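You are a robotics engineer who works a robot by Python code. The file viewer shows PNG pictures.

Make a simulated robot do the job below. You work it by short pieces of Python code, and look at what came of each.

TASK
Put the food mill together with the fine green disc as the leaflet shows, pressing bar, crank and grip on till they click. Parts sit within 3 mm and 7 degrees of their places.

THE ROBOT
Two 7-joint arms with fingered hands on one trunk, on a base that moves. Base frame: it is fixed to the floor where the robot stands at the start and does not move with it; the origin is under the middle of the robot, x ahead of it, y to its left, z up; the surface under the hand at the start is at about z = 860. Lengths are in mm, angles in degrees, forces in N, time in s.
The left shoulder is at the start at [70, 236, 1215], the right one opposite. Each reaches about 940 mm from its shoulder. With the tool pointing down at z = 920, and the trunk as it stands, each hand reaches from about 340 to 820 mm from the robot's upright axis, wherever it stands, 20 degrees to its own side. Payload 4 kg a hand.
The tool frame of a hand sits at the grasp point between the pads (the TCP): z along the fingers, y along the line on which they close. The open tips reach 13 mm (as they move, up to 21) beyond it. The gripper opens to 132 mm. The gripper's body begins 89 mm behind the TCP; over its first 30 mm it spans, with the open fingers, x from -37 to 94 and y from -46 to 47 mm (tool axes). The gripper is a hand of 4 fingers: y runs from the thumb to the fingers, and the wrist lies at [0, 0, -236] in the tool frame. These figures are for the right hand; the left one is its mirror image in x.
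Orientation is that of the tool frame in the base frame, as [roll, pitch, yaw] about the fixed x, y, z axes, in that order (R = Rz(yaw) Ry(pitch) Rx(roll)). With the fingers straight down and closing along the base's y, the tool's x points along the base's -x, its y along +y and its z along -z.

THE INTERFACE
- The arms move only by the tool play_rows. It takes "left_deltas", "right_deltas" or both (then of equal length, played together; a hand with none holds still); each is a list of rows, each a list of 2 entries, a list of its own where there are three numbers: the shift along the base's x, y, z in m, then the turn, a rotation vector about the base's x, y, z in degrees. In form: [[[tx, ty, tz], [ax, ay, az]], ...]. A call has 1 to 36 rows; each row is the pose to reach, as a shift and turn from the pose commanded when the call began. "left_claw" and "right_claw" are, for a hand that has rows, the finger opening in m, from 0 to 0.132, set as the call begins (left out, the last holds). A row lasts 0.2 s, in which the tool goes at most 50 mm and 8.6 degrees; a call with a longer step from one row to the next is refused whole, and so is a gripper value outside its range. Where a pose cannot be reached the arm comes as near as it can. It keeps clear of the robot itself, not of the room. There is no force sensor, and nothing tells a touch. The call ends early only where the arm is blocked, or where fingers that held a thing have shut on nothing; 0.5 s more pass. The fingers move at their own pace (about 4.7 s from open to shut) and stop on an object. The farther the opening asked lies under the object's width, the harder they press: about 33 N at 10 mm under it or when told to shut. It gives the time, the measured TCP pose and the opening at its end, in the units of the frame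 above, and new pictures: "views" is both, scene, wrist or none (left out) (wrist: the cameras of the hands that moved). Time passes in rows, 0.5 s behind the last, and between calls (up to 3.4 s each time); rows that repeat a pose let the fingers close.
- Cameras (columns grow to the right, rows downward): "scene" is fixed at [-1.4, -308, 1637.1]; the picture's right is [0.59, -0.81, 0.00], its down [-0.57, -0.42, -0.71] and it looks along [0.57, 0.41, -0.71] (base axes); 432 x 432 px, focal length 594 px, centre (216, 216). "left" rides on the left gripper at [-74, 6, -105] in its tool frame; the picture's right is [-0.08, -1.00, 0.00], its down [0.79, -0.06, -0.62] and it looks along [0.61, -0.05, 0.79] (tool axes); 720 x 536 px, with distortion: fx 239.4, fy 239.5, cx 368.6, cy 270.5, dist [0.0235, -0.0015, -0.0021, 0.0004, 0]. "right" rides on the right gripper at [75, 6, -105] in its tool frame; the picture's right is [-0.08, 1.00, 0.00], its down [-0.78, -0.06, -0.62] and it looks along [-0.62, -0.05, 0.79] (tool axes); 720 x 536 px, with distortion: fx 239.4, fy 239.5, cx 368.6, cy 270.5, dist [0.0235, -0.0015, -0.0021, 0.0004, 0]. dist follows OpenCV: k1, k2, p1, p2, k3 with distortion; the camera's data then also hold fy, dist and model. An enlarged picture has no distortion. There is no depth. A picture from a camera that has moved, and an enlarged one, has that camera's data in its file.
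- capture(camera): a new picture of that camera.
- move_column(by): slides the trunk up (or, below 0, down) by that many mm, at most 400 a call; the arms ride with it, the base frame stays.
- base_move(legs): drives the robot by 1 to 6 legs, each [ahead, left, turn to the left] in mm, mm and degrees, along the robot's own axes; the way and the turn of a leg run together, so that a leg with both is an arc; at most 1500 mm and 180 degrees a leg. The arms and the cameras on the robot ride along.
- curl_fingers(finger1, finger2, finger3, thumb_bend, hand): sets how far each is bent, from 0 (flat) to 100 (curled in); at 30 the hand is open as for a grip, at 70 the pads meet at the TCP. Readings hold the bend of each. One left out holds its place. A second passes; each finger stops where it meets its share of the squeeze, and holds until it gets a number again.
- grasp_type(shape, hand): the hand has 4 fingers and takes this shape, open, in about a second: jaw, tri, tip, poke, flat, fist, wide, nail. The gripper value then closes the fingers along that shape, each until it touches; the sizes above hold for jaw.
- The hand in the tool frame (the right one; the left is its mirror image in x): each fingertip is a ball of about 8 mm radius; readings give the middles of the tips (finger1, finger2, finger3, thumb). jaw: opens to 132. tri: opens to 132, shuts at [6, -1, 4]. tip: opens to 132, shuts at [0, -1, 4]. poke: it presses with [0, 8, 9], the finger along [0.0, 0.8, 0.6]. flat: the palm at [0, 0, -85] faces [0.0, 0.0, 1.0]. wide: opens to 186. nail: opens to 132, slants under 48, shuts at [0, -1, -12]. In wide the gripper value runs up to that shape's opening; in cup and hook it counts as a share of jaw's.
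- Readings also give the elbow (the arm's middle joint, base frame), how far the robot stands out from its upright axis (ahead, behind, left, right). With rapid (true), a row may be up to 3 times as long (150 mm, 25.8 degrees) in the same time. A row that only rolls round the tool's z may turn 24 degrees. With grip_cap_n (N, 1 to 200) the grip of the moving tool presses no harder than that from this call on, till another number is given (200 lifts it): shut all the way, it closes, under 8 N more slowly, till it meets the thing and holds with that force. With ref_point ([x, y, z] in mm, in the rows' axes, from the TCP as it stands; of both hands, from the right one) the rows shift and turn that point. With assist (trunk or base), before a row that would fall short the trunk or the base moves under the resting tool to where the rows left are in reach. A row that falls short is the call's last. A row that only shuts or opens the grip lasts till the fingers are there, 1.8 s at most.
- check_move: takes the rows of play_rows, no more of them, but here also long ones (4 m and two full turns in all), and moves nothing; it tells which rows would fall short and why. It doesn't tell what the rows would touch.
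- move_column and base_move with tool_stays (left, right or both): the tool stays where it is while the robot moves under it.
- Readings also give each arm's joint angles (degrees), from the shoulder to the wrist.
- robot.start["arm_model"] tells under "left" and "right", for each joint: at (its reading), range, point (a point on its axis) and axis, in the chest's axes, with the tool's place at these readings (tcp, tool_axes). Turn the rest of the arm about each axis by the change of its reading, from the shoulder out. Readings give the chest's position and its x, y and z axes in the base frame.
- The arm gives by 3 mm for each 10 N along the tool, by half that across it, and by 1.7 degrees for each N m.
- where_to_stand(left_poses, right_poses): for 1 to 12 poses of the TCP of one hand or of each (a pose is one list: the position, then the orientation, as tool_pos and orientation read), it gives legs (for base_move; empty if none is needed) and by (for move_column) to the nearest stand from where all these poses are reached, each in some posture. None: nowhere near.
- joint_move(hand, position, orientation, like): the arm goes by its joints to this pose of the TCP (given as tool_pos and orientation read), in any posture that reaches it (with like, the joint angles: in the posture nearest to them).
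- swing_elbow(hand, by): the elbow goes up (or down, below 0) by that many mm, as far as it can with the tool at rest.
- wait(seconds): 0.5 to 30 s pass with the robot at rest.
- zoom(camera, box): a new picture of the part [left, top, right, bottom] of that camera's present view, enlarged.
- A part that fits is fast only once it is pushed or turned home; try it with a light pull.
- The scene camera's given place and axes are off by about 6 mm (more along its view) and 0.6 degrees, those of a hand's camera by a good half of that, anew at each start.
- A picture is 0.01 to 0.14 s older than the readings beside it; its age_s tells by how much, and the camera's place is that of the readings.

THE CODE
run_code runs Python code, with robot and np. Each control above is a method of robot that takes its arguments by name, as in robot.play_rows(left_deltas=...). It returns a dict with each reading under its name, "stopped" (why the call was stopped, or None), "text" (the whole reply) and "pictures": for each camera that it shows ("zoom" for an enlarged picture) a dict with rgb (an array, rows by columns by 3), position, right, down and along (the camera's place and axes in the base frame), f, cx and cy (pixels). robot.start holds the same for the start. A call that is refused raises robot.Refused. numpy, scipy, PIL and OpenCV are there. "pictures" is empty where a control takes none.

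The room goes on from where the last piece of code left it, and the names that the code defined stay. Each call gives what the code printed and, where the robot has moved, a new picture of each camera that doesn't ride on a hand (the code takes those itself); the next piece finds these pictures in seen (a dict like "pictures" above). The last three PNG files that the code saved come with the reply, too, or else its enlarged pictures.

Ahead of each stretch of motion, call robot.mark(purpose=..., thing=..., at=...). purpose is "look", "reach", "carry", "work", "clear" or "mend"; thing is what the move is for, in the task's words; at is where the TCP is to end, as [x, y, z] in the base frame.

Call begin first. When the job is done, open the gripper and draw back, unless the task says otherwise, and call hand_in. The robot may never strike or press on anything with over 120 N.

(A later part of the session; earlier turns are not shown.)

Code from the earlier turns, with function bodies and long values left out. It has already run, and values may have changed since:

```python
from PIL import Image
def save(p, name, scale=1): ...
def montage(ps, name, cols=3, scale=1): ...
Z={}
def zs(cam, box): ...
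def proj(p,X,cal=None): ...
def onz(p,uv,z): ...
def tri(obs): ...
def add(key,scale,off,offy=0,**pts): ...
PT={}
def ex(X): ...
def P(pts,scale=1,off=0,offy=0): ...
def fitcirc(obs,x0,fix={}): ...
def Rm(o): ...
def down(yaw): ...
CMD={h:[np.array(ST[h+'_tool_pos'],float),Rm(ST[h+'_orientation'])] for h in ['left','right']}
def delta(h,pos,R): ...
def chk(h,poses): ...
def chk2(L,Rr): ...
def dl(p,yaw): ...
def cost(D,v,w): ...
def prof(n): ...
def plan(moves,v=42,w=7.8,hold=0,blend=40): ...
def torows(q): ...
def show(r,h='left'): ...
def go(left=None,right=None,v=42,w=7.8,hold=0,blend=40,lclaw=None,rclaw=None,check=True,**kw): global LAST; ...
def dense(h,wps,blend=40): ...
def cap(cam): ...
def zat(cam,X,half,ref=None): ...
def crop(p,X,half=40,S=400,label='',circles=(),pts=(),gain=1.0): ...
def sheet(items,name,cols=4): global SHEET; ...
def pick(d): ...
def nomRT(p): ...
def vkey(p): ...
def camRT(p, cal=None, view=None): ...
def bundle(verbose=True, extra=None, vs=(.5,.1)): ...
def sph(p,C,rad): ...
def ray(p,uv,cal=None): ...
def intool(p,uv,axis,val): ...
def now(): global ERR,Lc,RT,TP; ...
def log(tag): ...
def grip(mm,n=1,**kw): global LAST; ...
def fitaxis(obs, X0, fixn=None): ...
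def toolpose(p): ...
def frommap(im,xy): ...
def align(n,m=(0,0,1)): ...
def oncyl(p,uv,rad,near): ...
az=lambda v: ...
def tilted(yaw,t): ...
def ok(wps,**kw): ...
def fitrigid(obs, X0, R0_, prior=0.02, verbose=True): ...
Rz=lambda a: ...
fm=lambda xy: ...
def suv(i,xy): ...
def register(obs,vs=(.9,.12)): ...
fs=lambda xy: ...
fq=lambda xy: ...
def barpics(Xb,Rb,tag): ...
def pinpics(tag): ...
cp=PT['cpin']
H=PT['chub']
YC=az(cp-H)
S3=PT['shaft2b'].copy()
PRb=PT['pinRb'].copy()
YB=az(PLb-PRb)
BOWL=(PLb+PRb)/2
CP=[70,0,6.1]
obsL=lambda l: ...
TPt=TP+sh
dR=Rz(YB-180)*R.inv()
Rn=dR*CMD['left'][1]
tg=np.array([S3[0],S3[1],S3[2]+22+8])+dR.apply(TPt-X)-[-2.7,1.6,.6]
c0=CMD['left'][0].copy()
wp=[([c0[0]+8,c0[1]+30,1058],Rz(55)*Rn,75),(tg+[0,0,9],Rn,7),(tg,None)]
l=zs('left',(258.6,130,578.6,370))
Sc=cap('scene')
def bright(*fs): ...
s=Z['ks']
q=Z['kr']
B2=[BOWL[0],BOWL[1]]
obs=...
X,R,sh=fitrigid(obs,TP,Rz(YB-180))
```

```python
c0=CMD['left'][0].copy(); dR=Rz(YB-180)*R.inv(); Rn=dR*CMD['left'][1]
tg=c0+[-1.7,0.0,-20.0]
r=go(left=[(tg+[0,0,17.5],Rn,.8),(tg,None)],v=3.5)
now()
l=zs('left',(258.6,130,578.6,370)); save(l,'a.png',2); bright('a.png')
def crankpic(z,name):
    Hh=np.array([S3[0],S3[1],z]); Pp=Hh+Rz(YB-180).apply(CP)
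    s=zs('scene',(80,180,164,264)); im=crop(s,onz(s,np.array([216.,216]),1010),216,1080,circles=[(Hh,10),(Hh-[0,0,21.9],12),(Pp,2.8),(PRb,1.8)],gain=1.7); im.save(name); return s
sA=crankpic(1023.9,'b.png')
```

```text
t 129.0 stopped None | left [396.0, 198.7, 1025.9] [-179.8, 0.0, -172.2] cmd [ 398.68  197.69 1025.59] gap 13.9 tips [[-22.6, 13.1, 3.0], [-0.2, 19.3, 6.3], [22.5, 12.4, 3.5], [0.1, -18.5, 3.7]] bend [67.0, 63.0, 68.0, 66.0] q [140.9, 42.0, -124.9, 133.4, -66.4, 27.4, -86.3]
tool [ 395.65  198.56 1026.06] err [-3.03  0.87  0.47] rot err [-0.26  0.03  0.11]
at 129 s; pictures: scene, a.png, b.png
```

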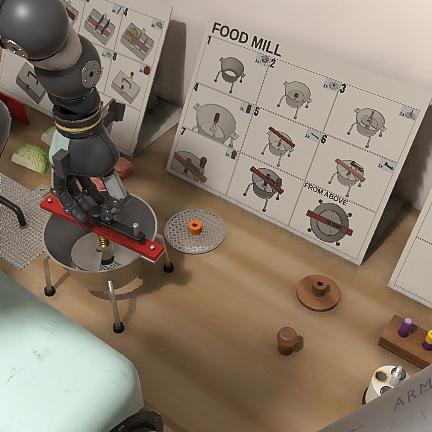

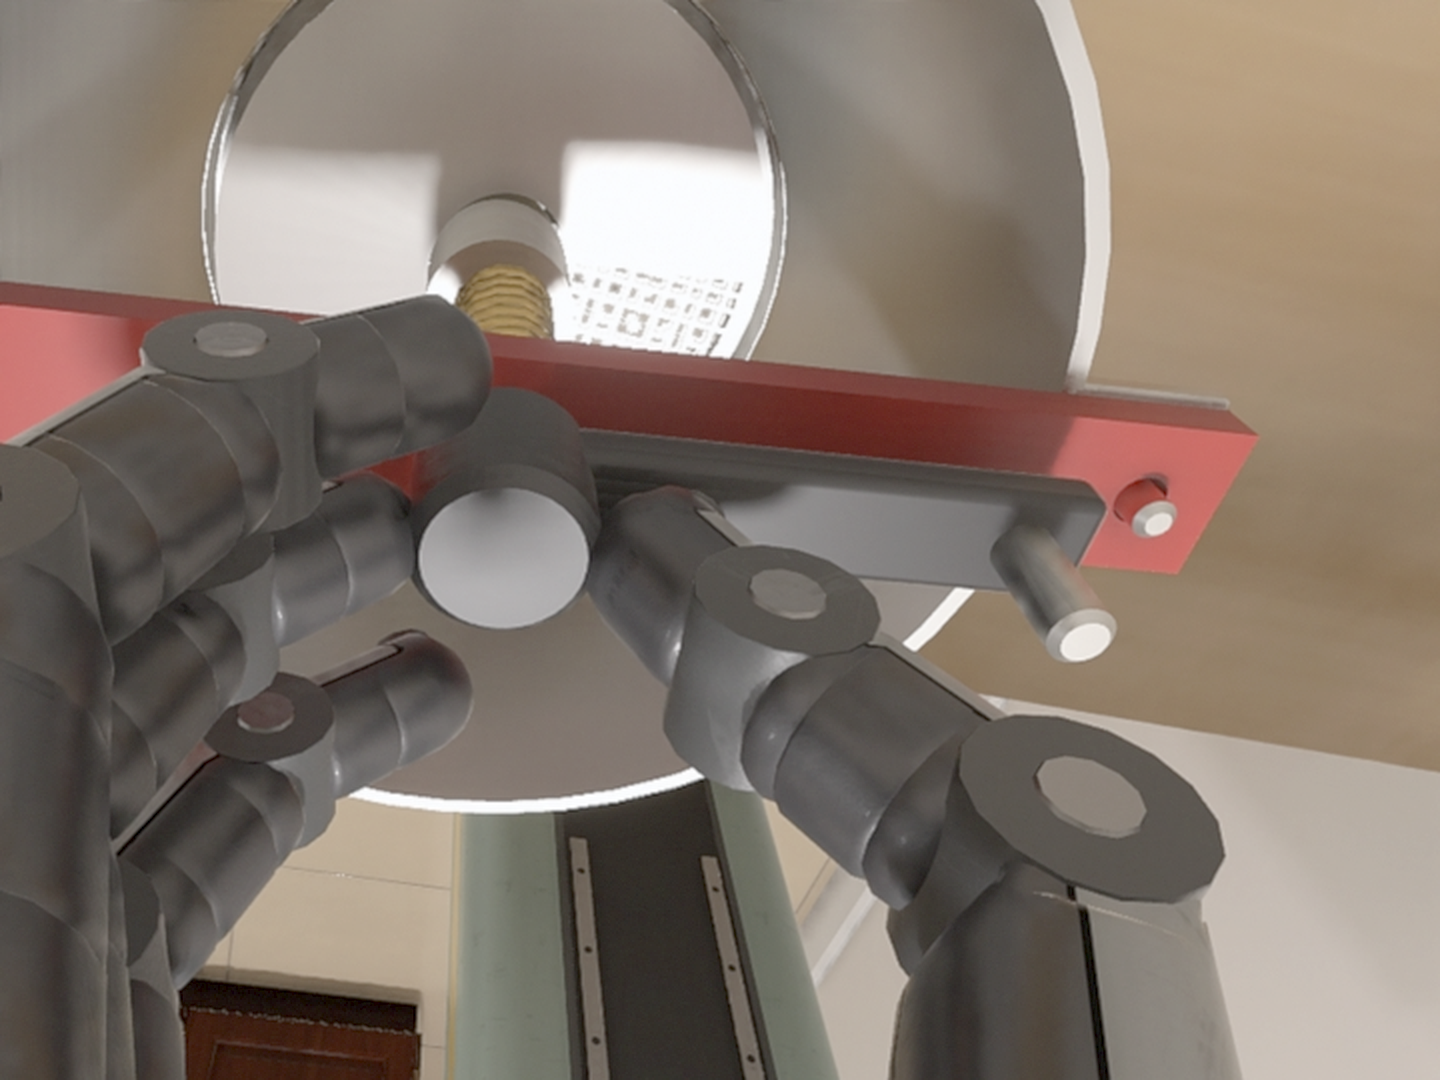

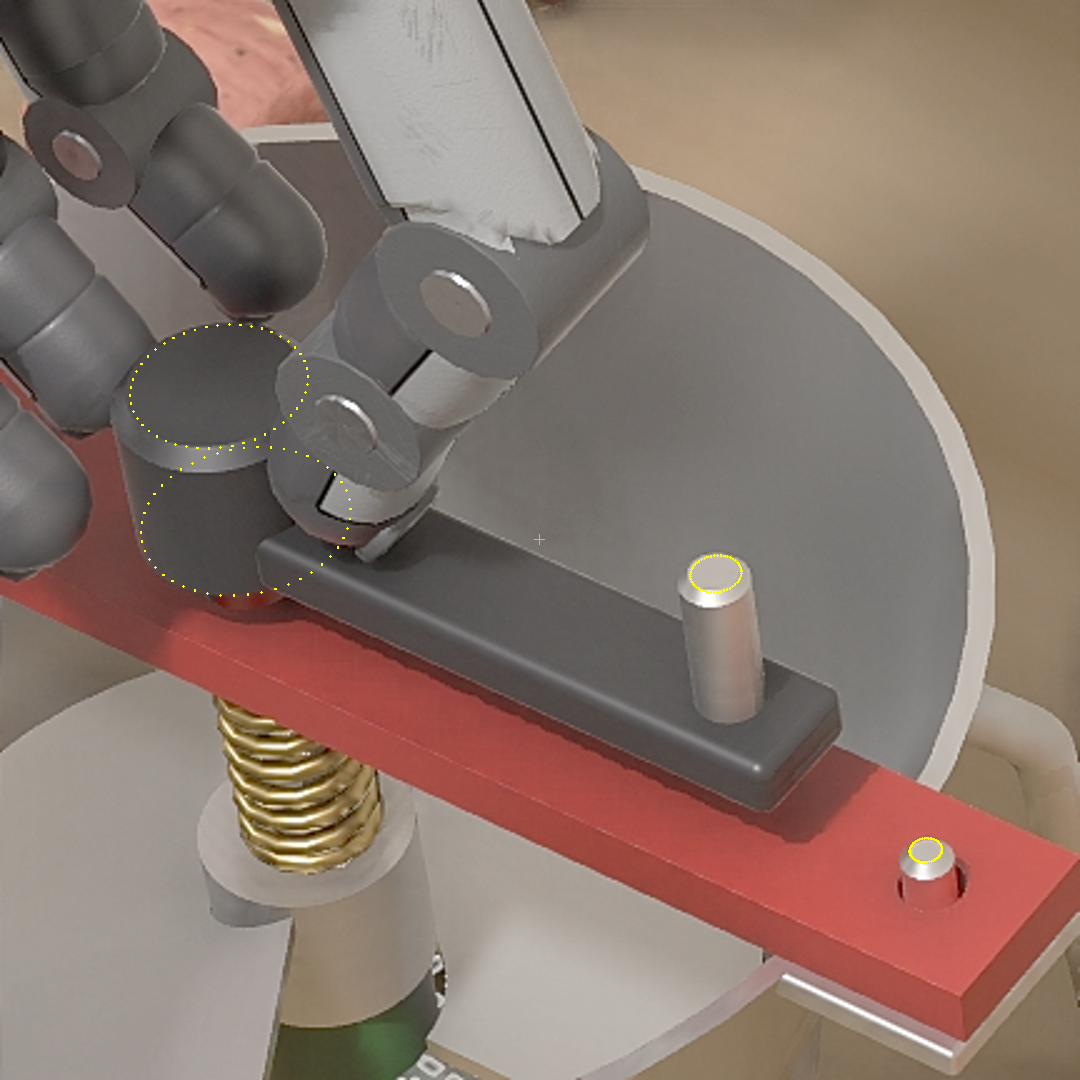

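```python
robot.mark(purpose='work',thing='crank',at=[396,199,1024])
cK=CMD['left'][0].copy()
r=go(left=[(cK+[0,0,-6.5],None)],v=2,hold=1)
now()
l=zs('left',(258.6,130,578.6,370)); save(l,'a.png',2); bright('a.png')
sB=crankpic(1023.3,'b.png')
```

```text
t 130.5 stopped None | left [397.4, 197.4, 1023.1] [-179.6, 0.1, -172.1] cmd [ 398.68  197.69 1019.09] gap 14.7 tips [[-23.1, 10.6, 3.8], [0.3, 19.4, 6.4], [22.7, 9.2, 3.5], [-0.2, -15.6, 3.3]] bend [69.0, 62.0, 70.0, 66.0] q [140.2, 41.9, -124.9, 133.5, -66.1, 26.6, -86.2]
tool [ 398.03  197.29 1022.97] err [-0.64 -0.4   3.88] rot err [-0.25 -0.12  0.18]
at 131 s; pictures: scene, a.png, b.png
```

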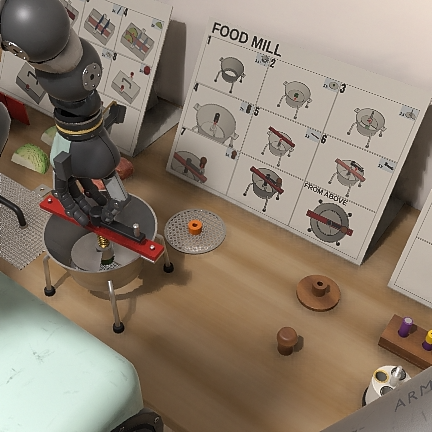

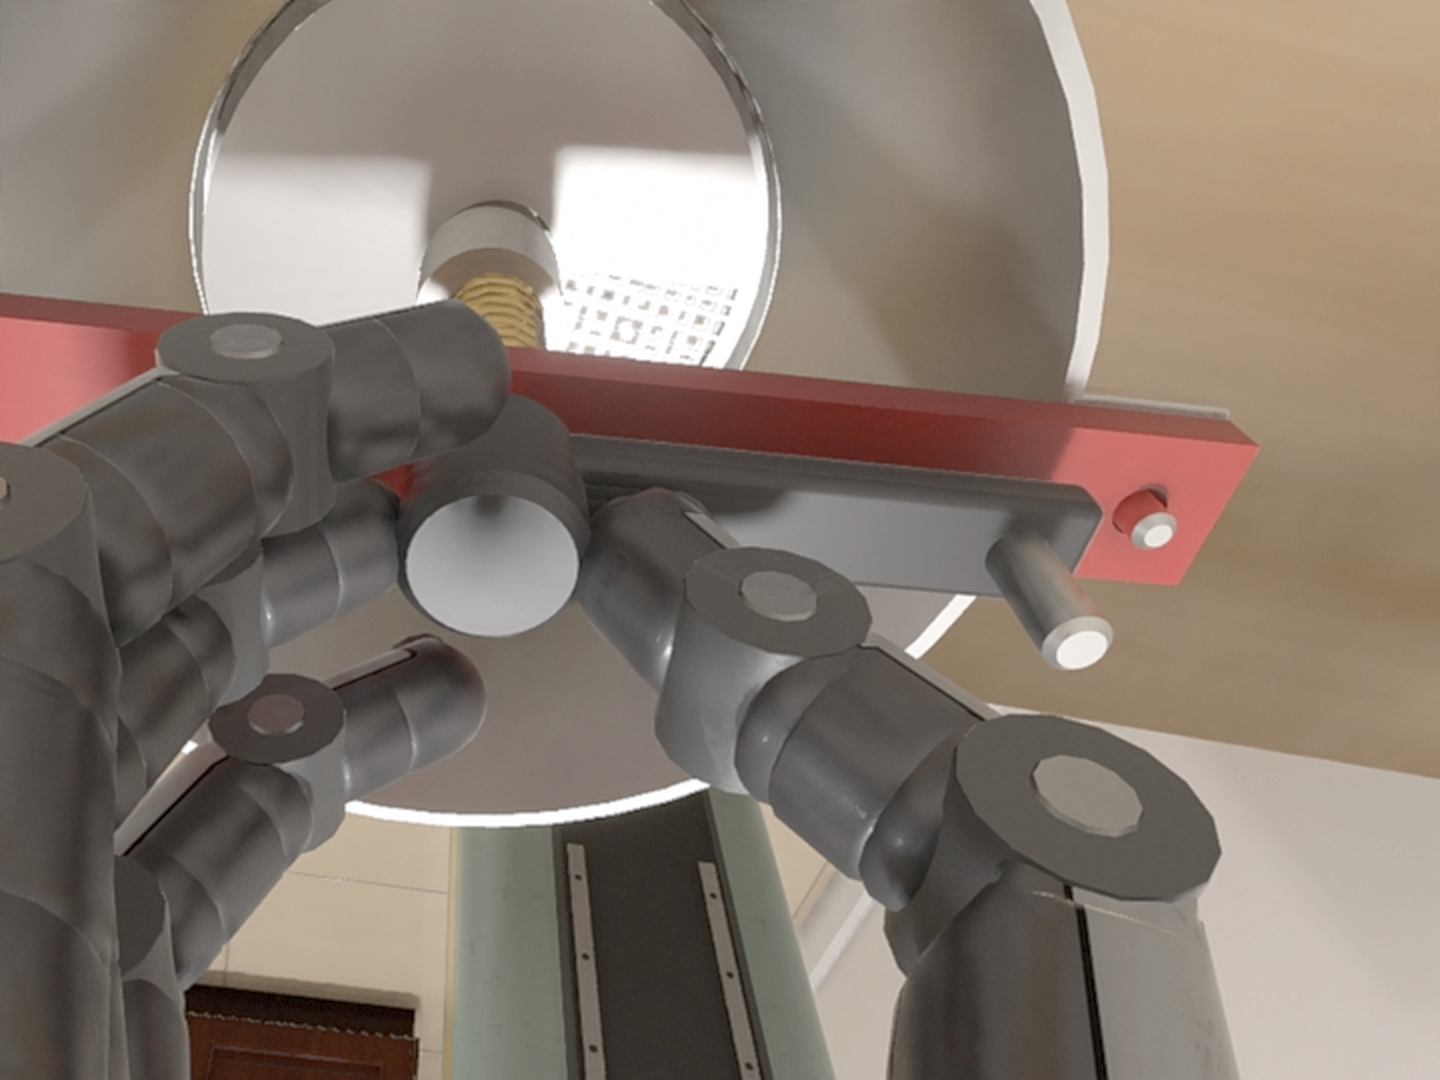

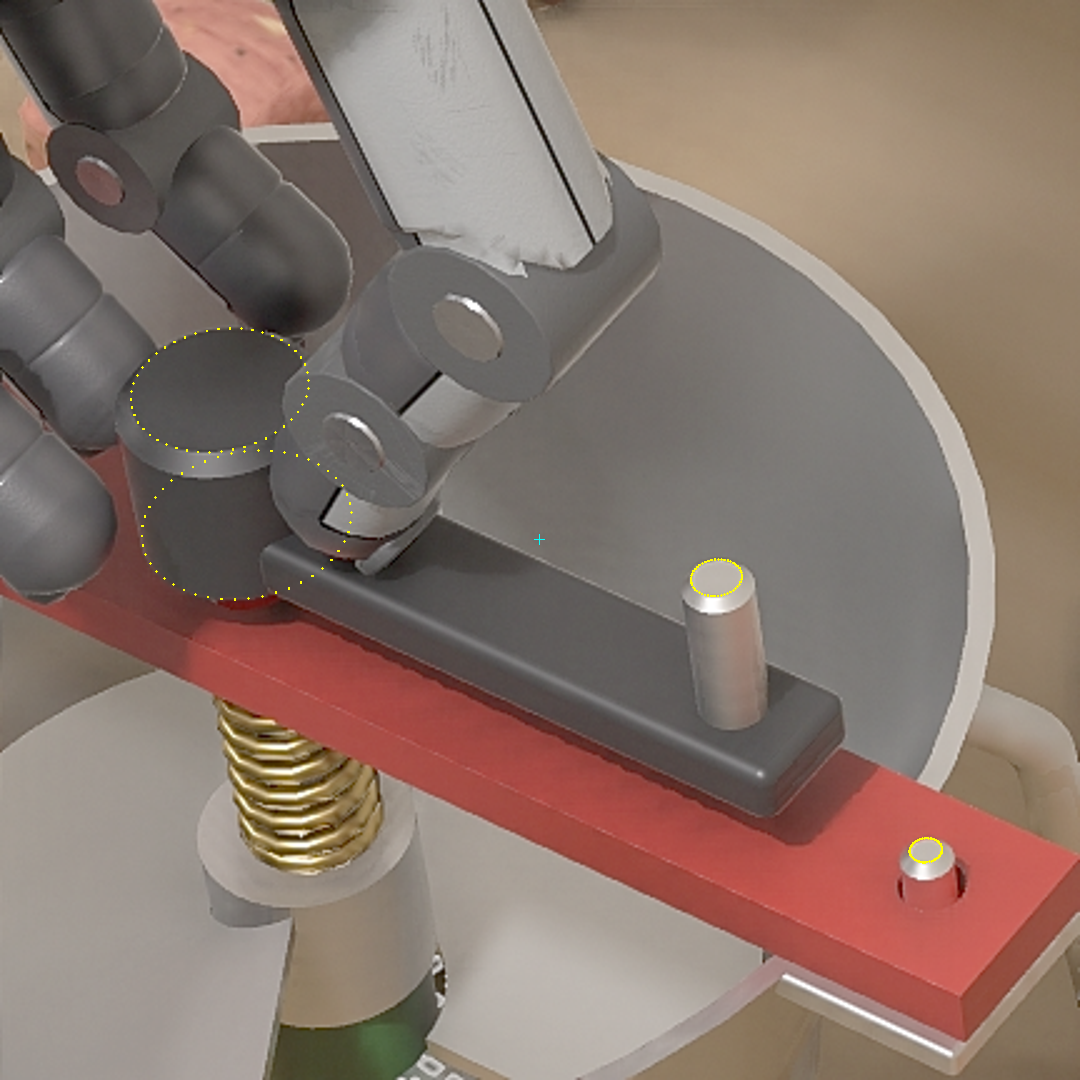

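```python
r=go(left=[(cK+[0,0,-11.5],None)],v=2,hold=1)
now()
l=zs('left',(258.6,130,578.6,370)); save(l,'a.png',1.5); bright('a.png')
sC=crankpic(1023.0,'b.png')
```

```text
t 132.2 stopped None | left [397.7, 195.9, 1021.3] [-179.3, 0.3, -172.1] cmd [ 398.68  197.69 1014.09] gap 15.1 tips [[-22.8, 9.9, 3.9], [-0.6, 22.8, 5.6], [22.9, 9.5, 2.9], [-0.4, -14.8, 1.6]] bend [70.0, 61.0, 70.0, 66.0] q [139.9, 42.0, -124.9, 133.3, -65.9, 26.3, -86.2]
tool [ 397.4   196.28 1021.55] err [-1.28 -1.41  7.46] rot err [-0.67 -0.31  0.21]
at 132 s; pictures: scene, a.png, b.png
```

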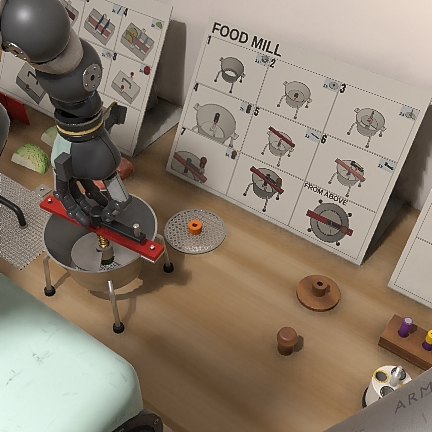

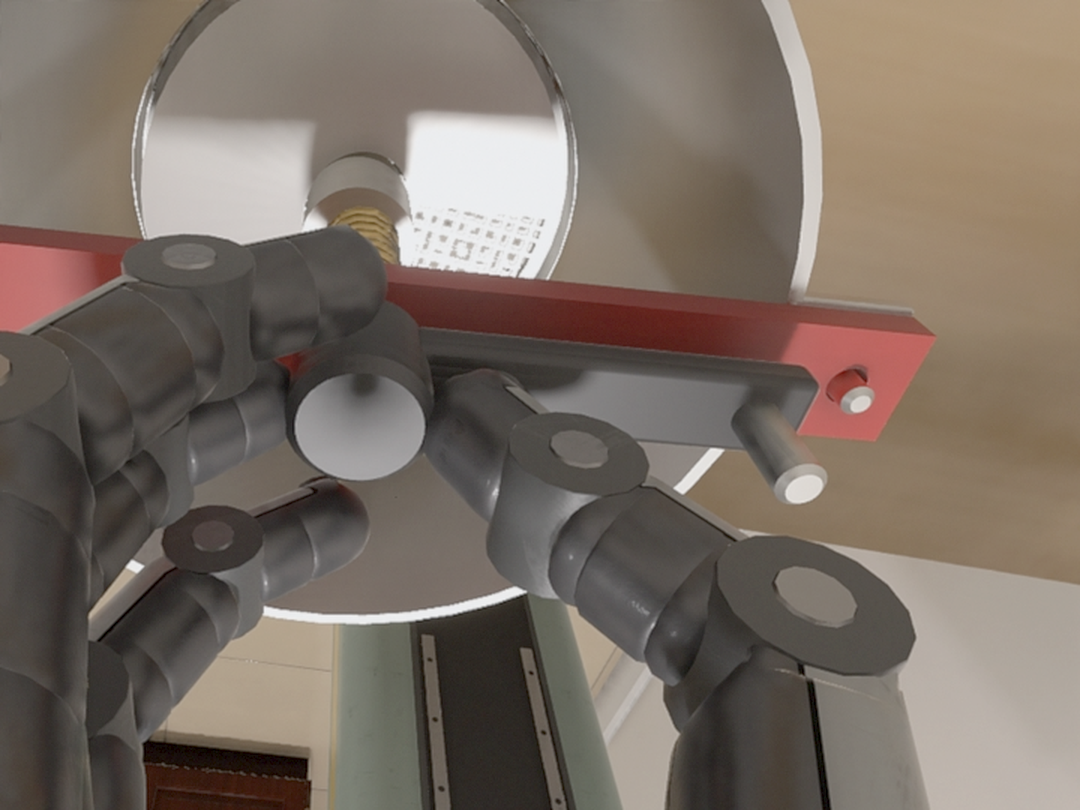

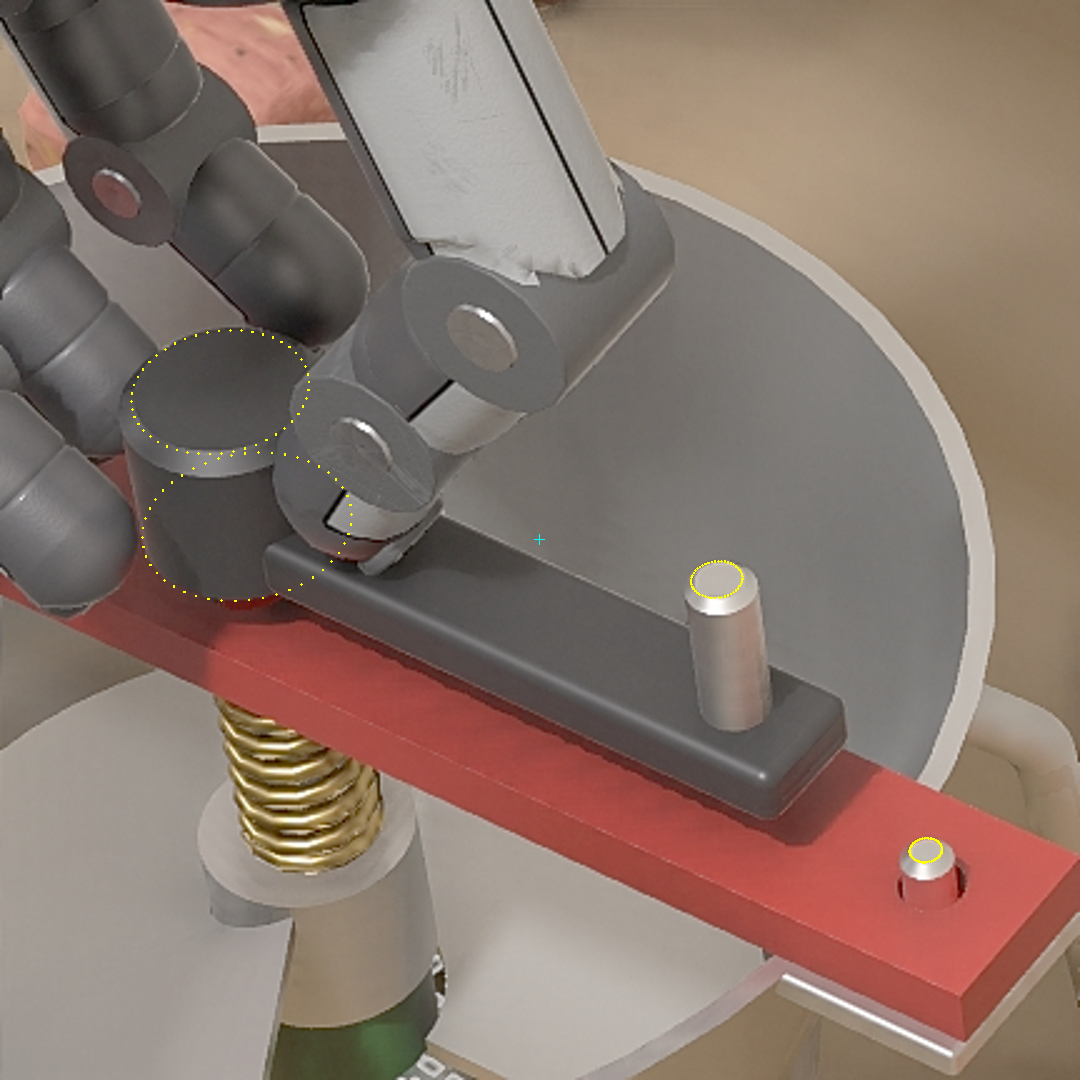

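```python
r=go(left=[(cK+[0,0,2.0],None)],v=4,hold=1)
now()
sD=crankpic(1023.2,'b.png')
CLc=np.array([397.8,201.5,949.1])
ims=[crop(s_,CLc+[0,0,4],70,560,t_,circles=[(CLc,13)],gain=1.5) for s_,t_ in [(sB,'pressed'),(sD,'pulled')]]+[crop(s_,S3-[0,0,6],70,560,t_,circles=[([S3[0],S3[1],1023.2],10)],gain=1.9) for s_,t_ in [(sB,'pressed'),(sD,'pulled')]]
montage(ims,'a.png',2)
```

```text
t 134.1 stopped None | left [396.6, 197.5, 1028.5] [-179.7, 0.0, -172.1] cmd [ 398.68  197.69 1027.59] gap 13.2 tips [[-23.1, 11.1, 4.3], [0.2, 21.0, 7.3], [23.4, 10.9, 4.4], [0.0, -16.1, 2.7]] bend [69.0, 61.0, 69.0, 66.0] q [140.6, 42.1, -124.5, 133.3, -66.7, 27.5, -86.4]
tool [ 396.53  198.76 1026.2 ] err [-2.15  1.06 -1.39] rot err [-0.23 -0.01  0.16]
at 134 s; pictures: scene, b.png, a.png
```

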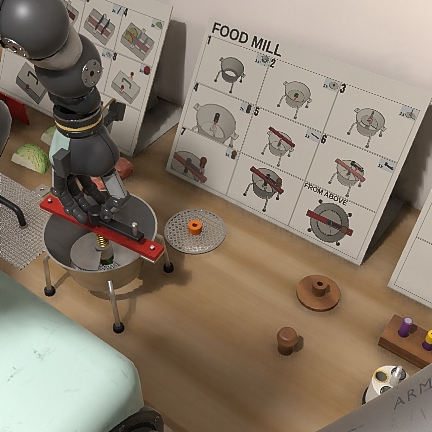

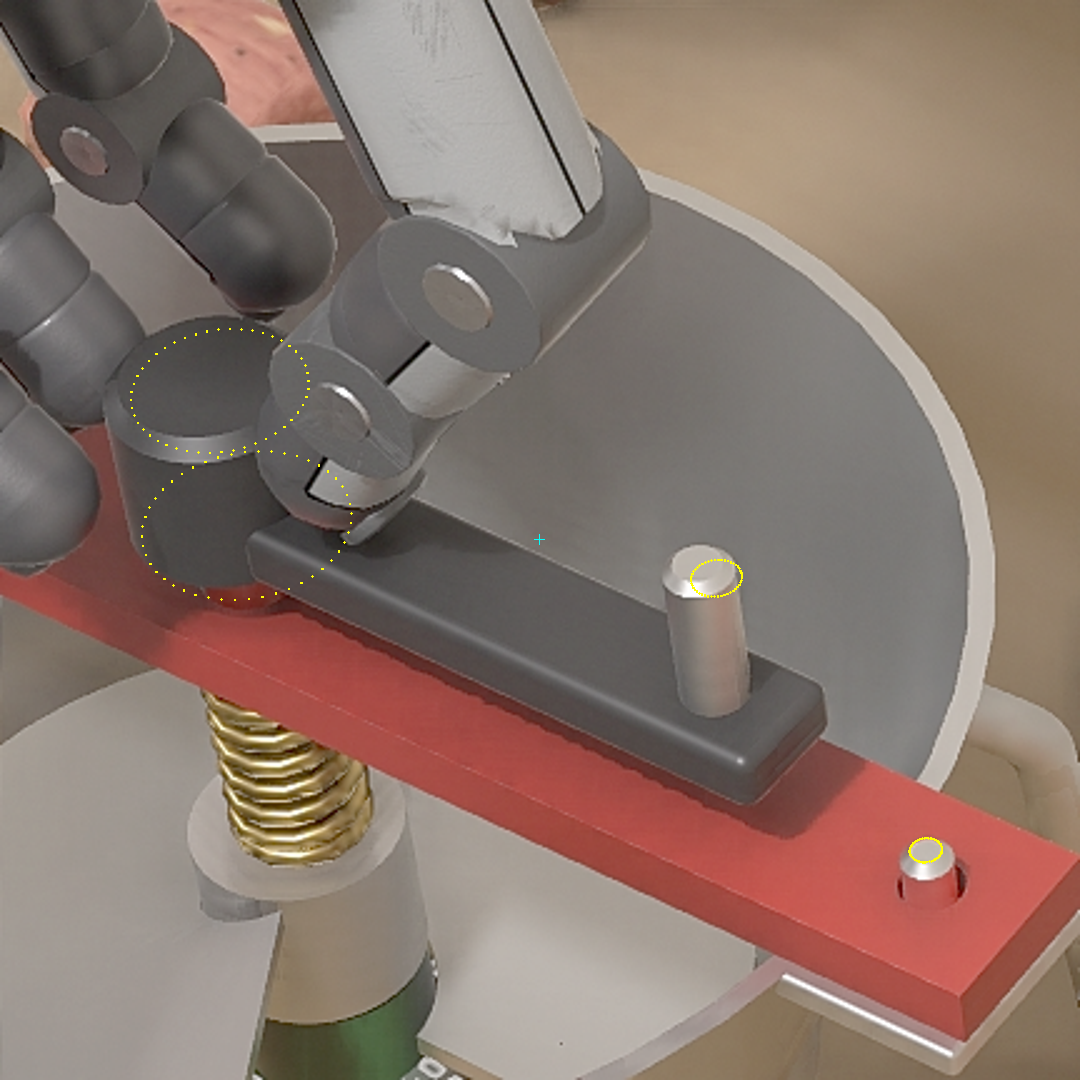

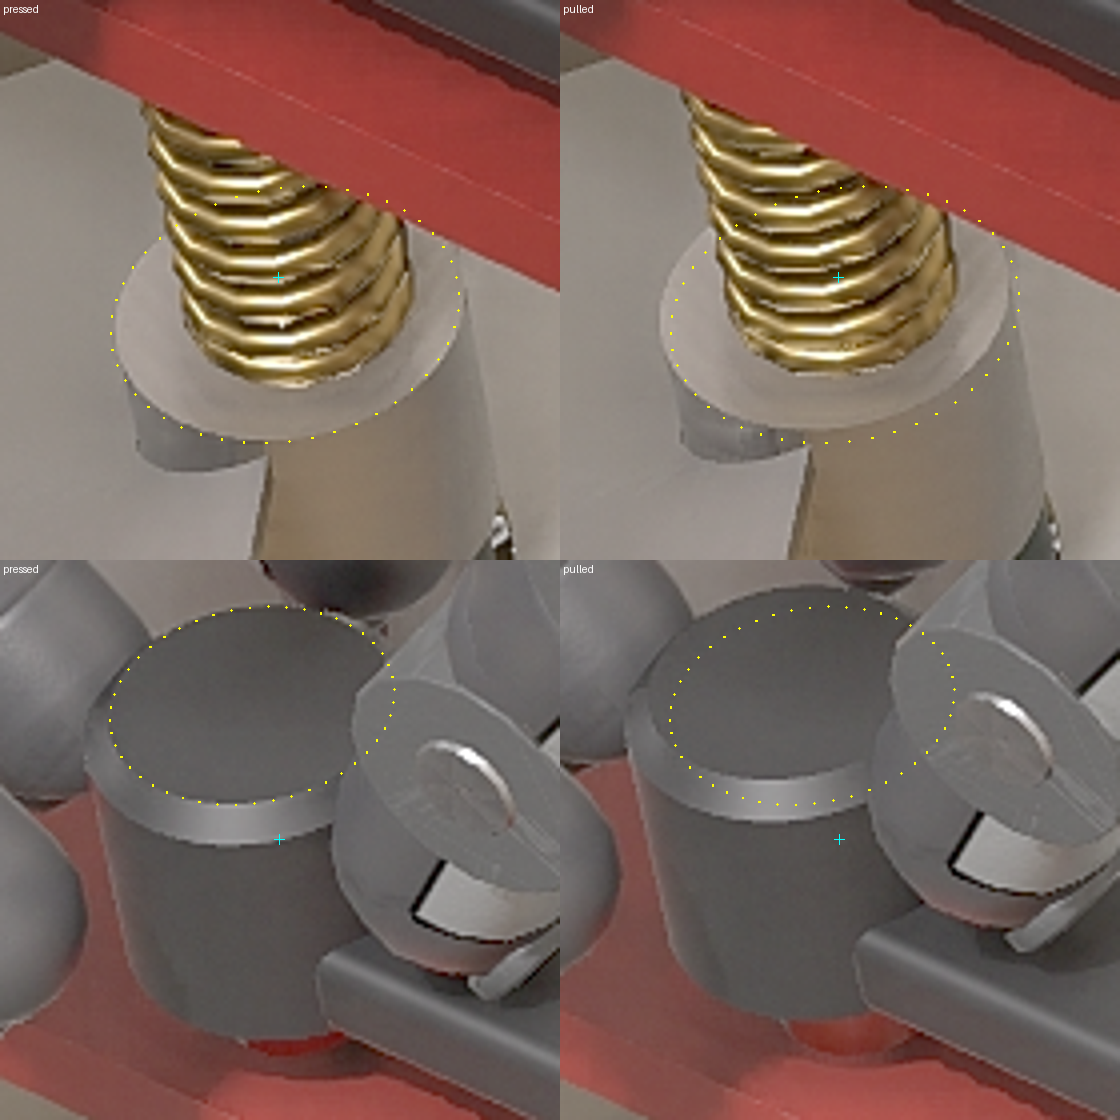

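```python
lD=zs('left',(258.6,130,578.6,370))
r=go(left=[(cK+[0,0,5.2],None)],v=2,hold=1)
now()
sE=crankpic(1023.2,'b.png')
ims=[crop(s_,CLc-[0,0,4],80,560,t_,circles=[(CLc,13)],gain=1.5) for s_,t_ in [(sB,'pressed'),(sD,'pulled'),(sE,'pulled more')]]+[crop(s_,S3-[0,0,6],80,560,t_,circles=[([S3[0],S3[1],1023.2],10)],gain=1.9) for s_,t_ in [(sB,'pressed'),(sD,'pulled'),(sE,'pulled more')]]
montage(ims,'a.png',3)
```

```text
t 135.3 stopped None | left [396.8, 198.7, 1032.9] [-179.6, 0.0, -172.2] cmd [ 398.68  197.69 1030.79] gap 13.1 tips [[-23.5, 13.1, 4.3], [-0.5, 17.4, 6.5], [22.4, 13.0, 5.1], [-0.3, -14.8, 3.6]] bend [67.0, 63.0, 67.0, 66.0] q [141.1, 42.2, -124.1, 133.2, -67.1, 28.2, -86.6]
tool [ 396.32  197.67 1031.15] err [-2.35 -0.02  0.36] rot err [-0.36  0.    0.2 ]
at 135 s; pictures: scene, b.png, a.png
```

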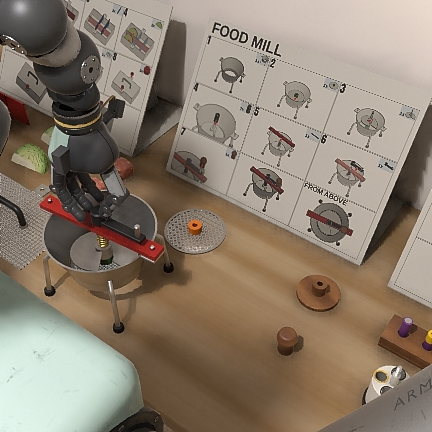

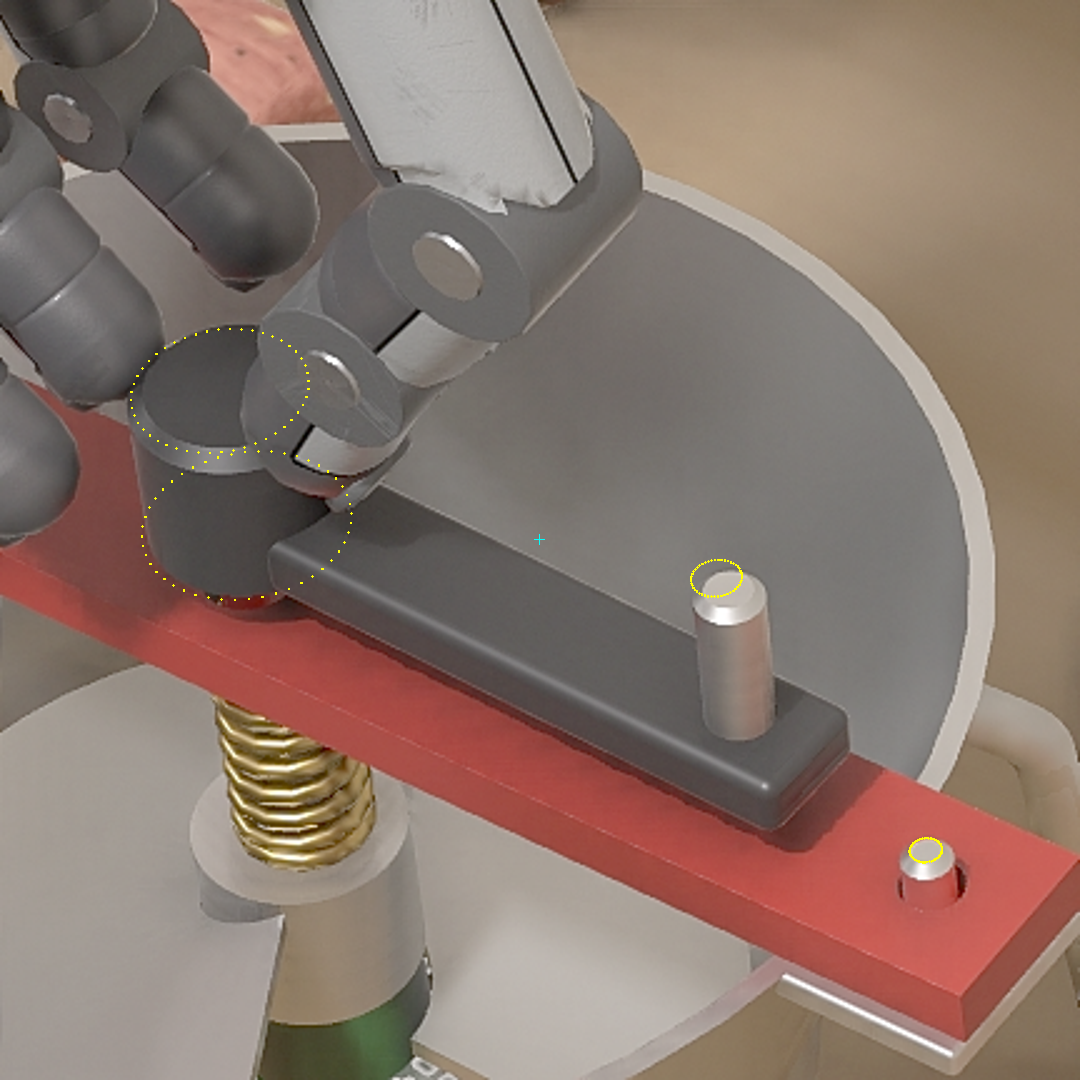

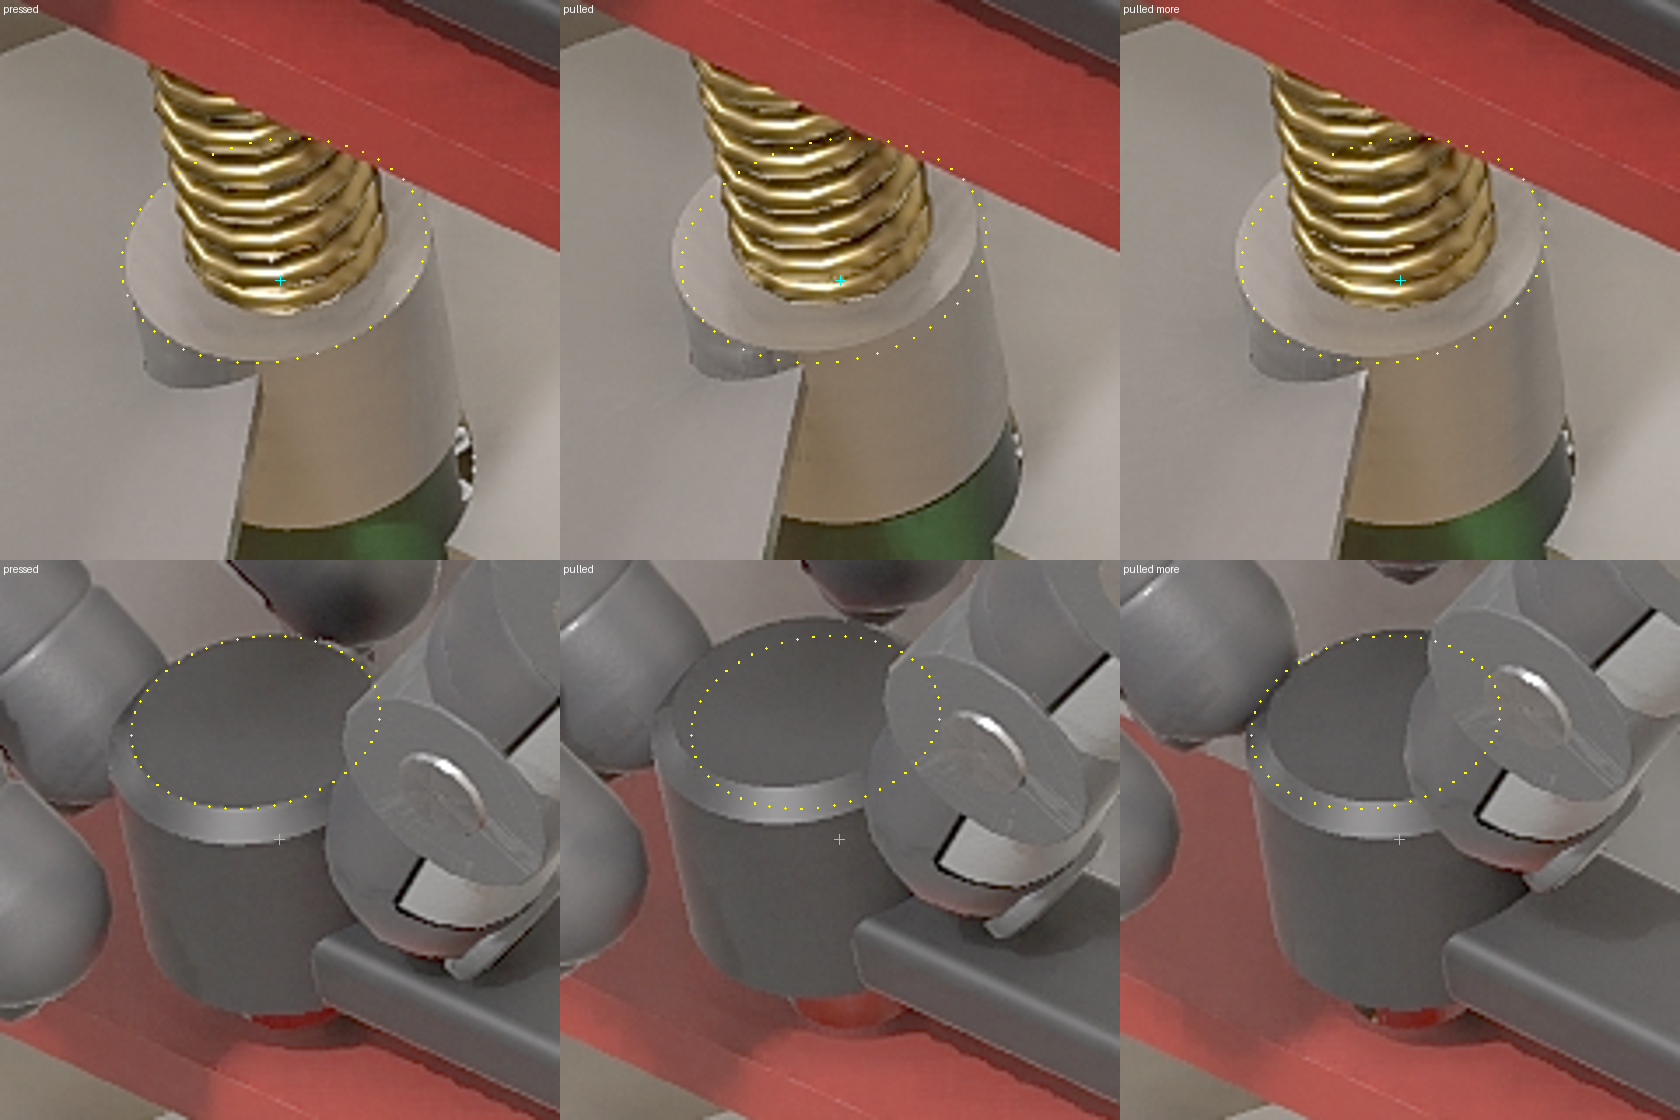

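```python
robot.mark(purpose='clear',thing='crank',at=[397,198,1032])
r=grip(46)
now()
lF=zs('left',(258.6,130,578.6,370)); save(lF,'a.png',2); bright('a.png')
sF=zs('scene',(80,190,170,280)); save(sF,'b.png',2.5); bright('b.png')
save(lD,'c.png',2); bright('c.png')
qF=zat('right',S3,60)
```

```text
t 136.8 stopped None | left [396.8, 198.6, 1032.7] [-179.7, 0.0, -172.2] cmd [ 398.68  197.69 1030.79] gap 45.5 tips [[-22.6, 29.8, 5.2], [0.4, 30.2, 4.6], [22.7, 30.3, 5.6], [-0.3, -31.9, 2.0]] bend [56.0, 56.0, 56.0, 56.0] q [141.1, 42.1, -124.1, 133.2, -67.1, 28.3, -86.5]
tool [ 396.29  197.61 1031.07] err [-2.39 -0.08  0.28] rot err [-0.33  0.02  0.2 ]
at 137 s; pictures: scene, a.png, b.png, c.png
```

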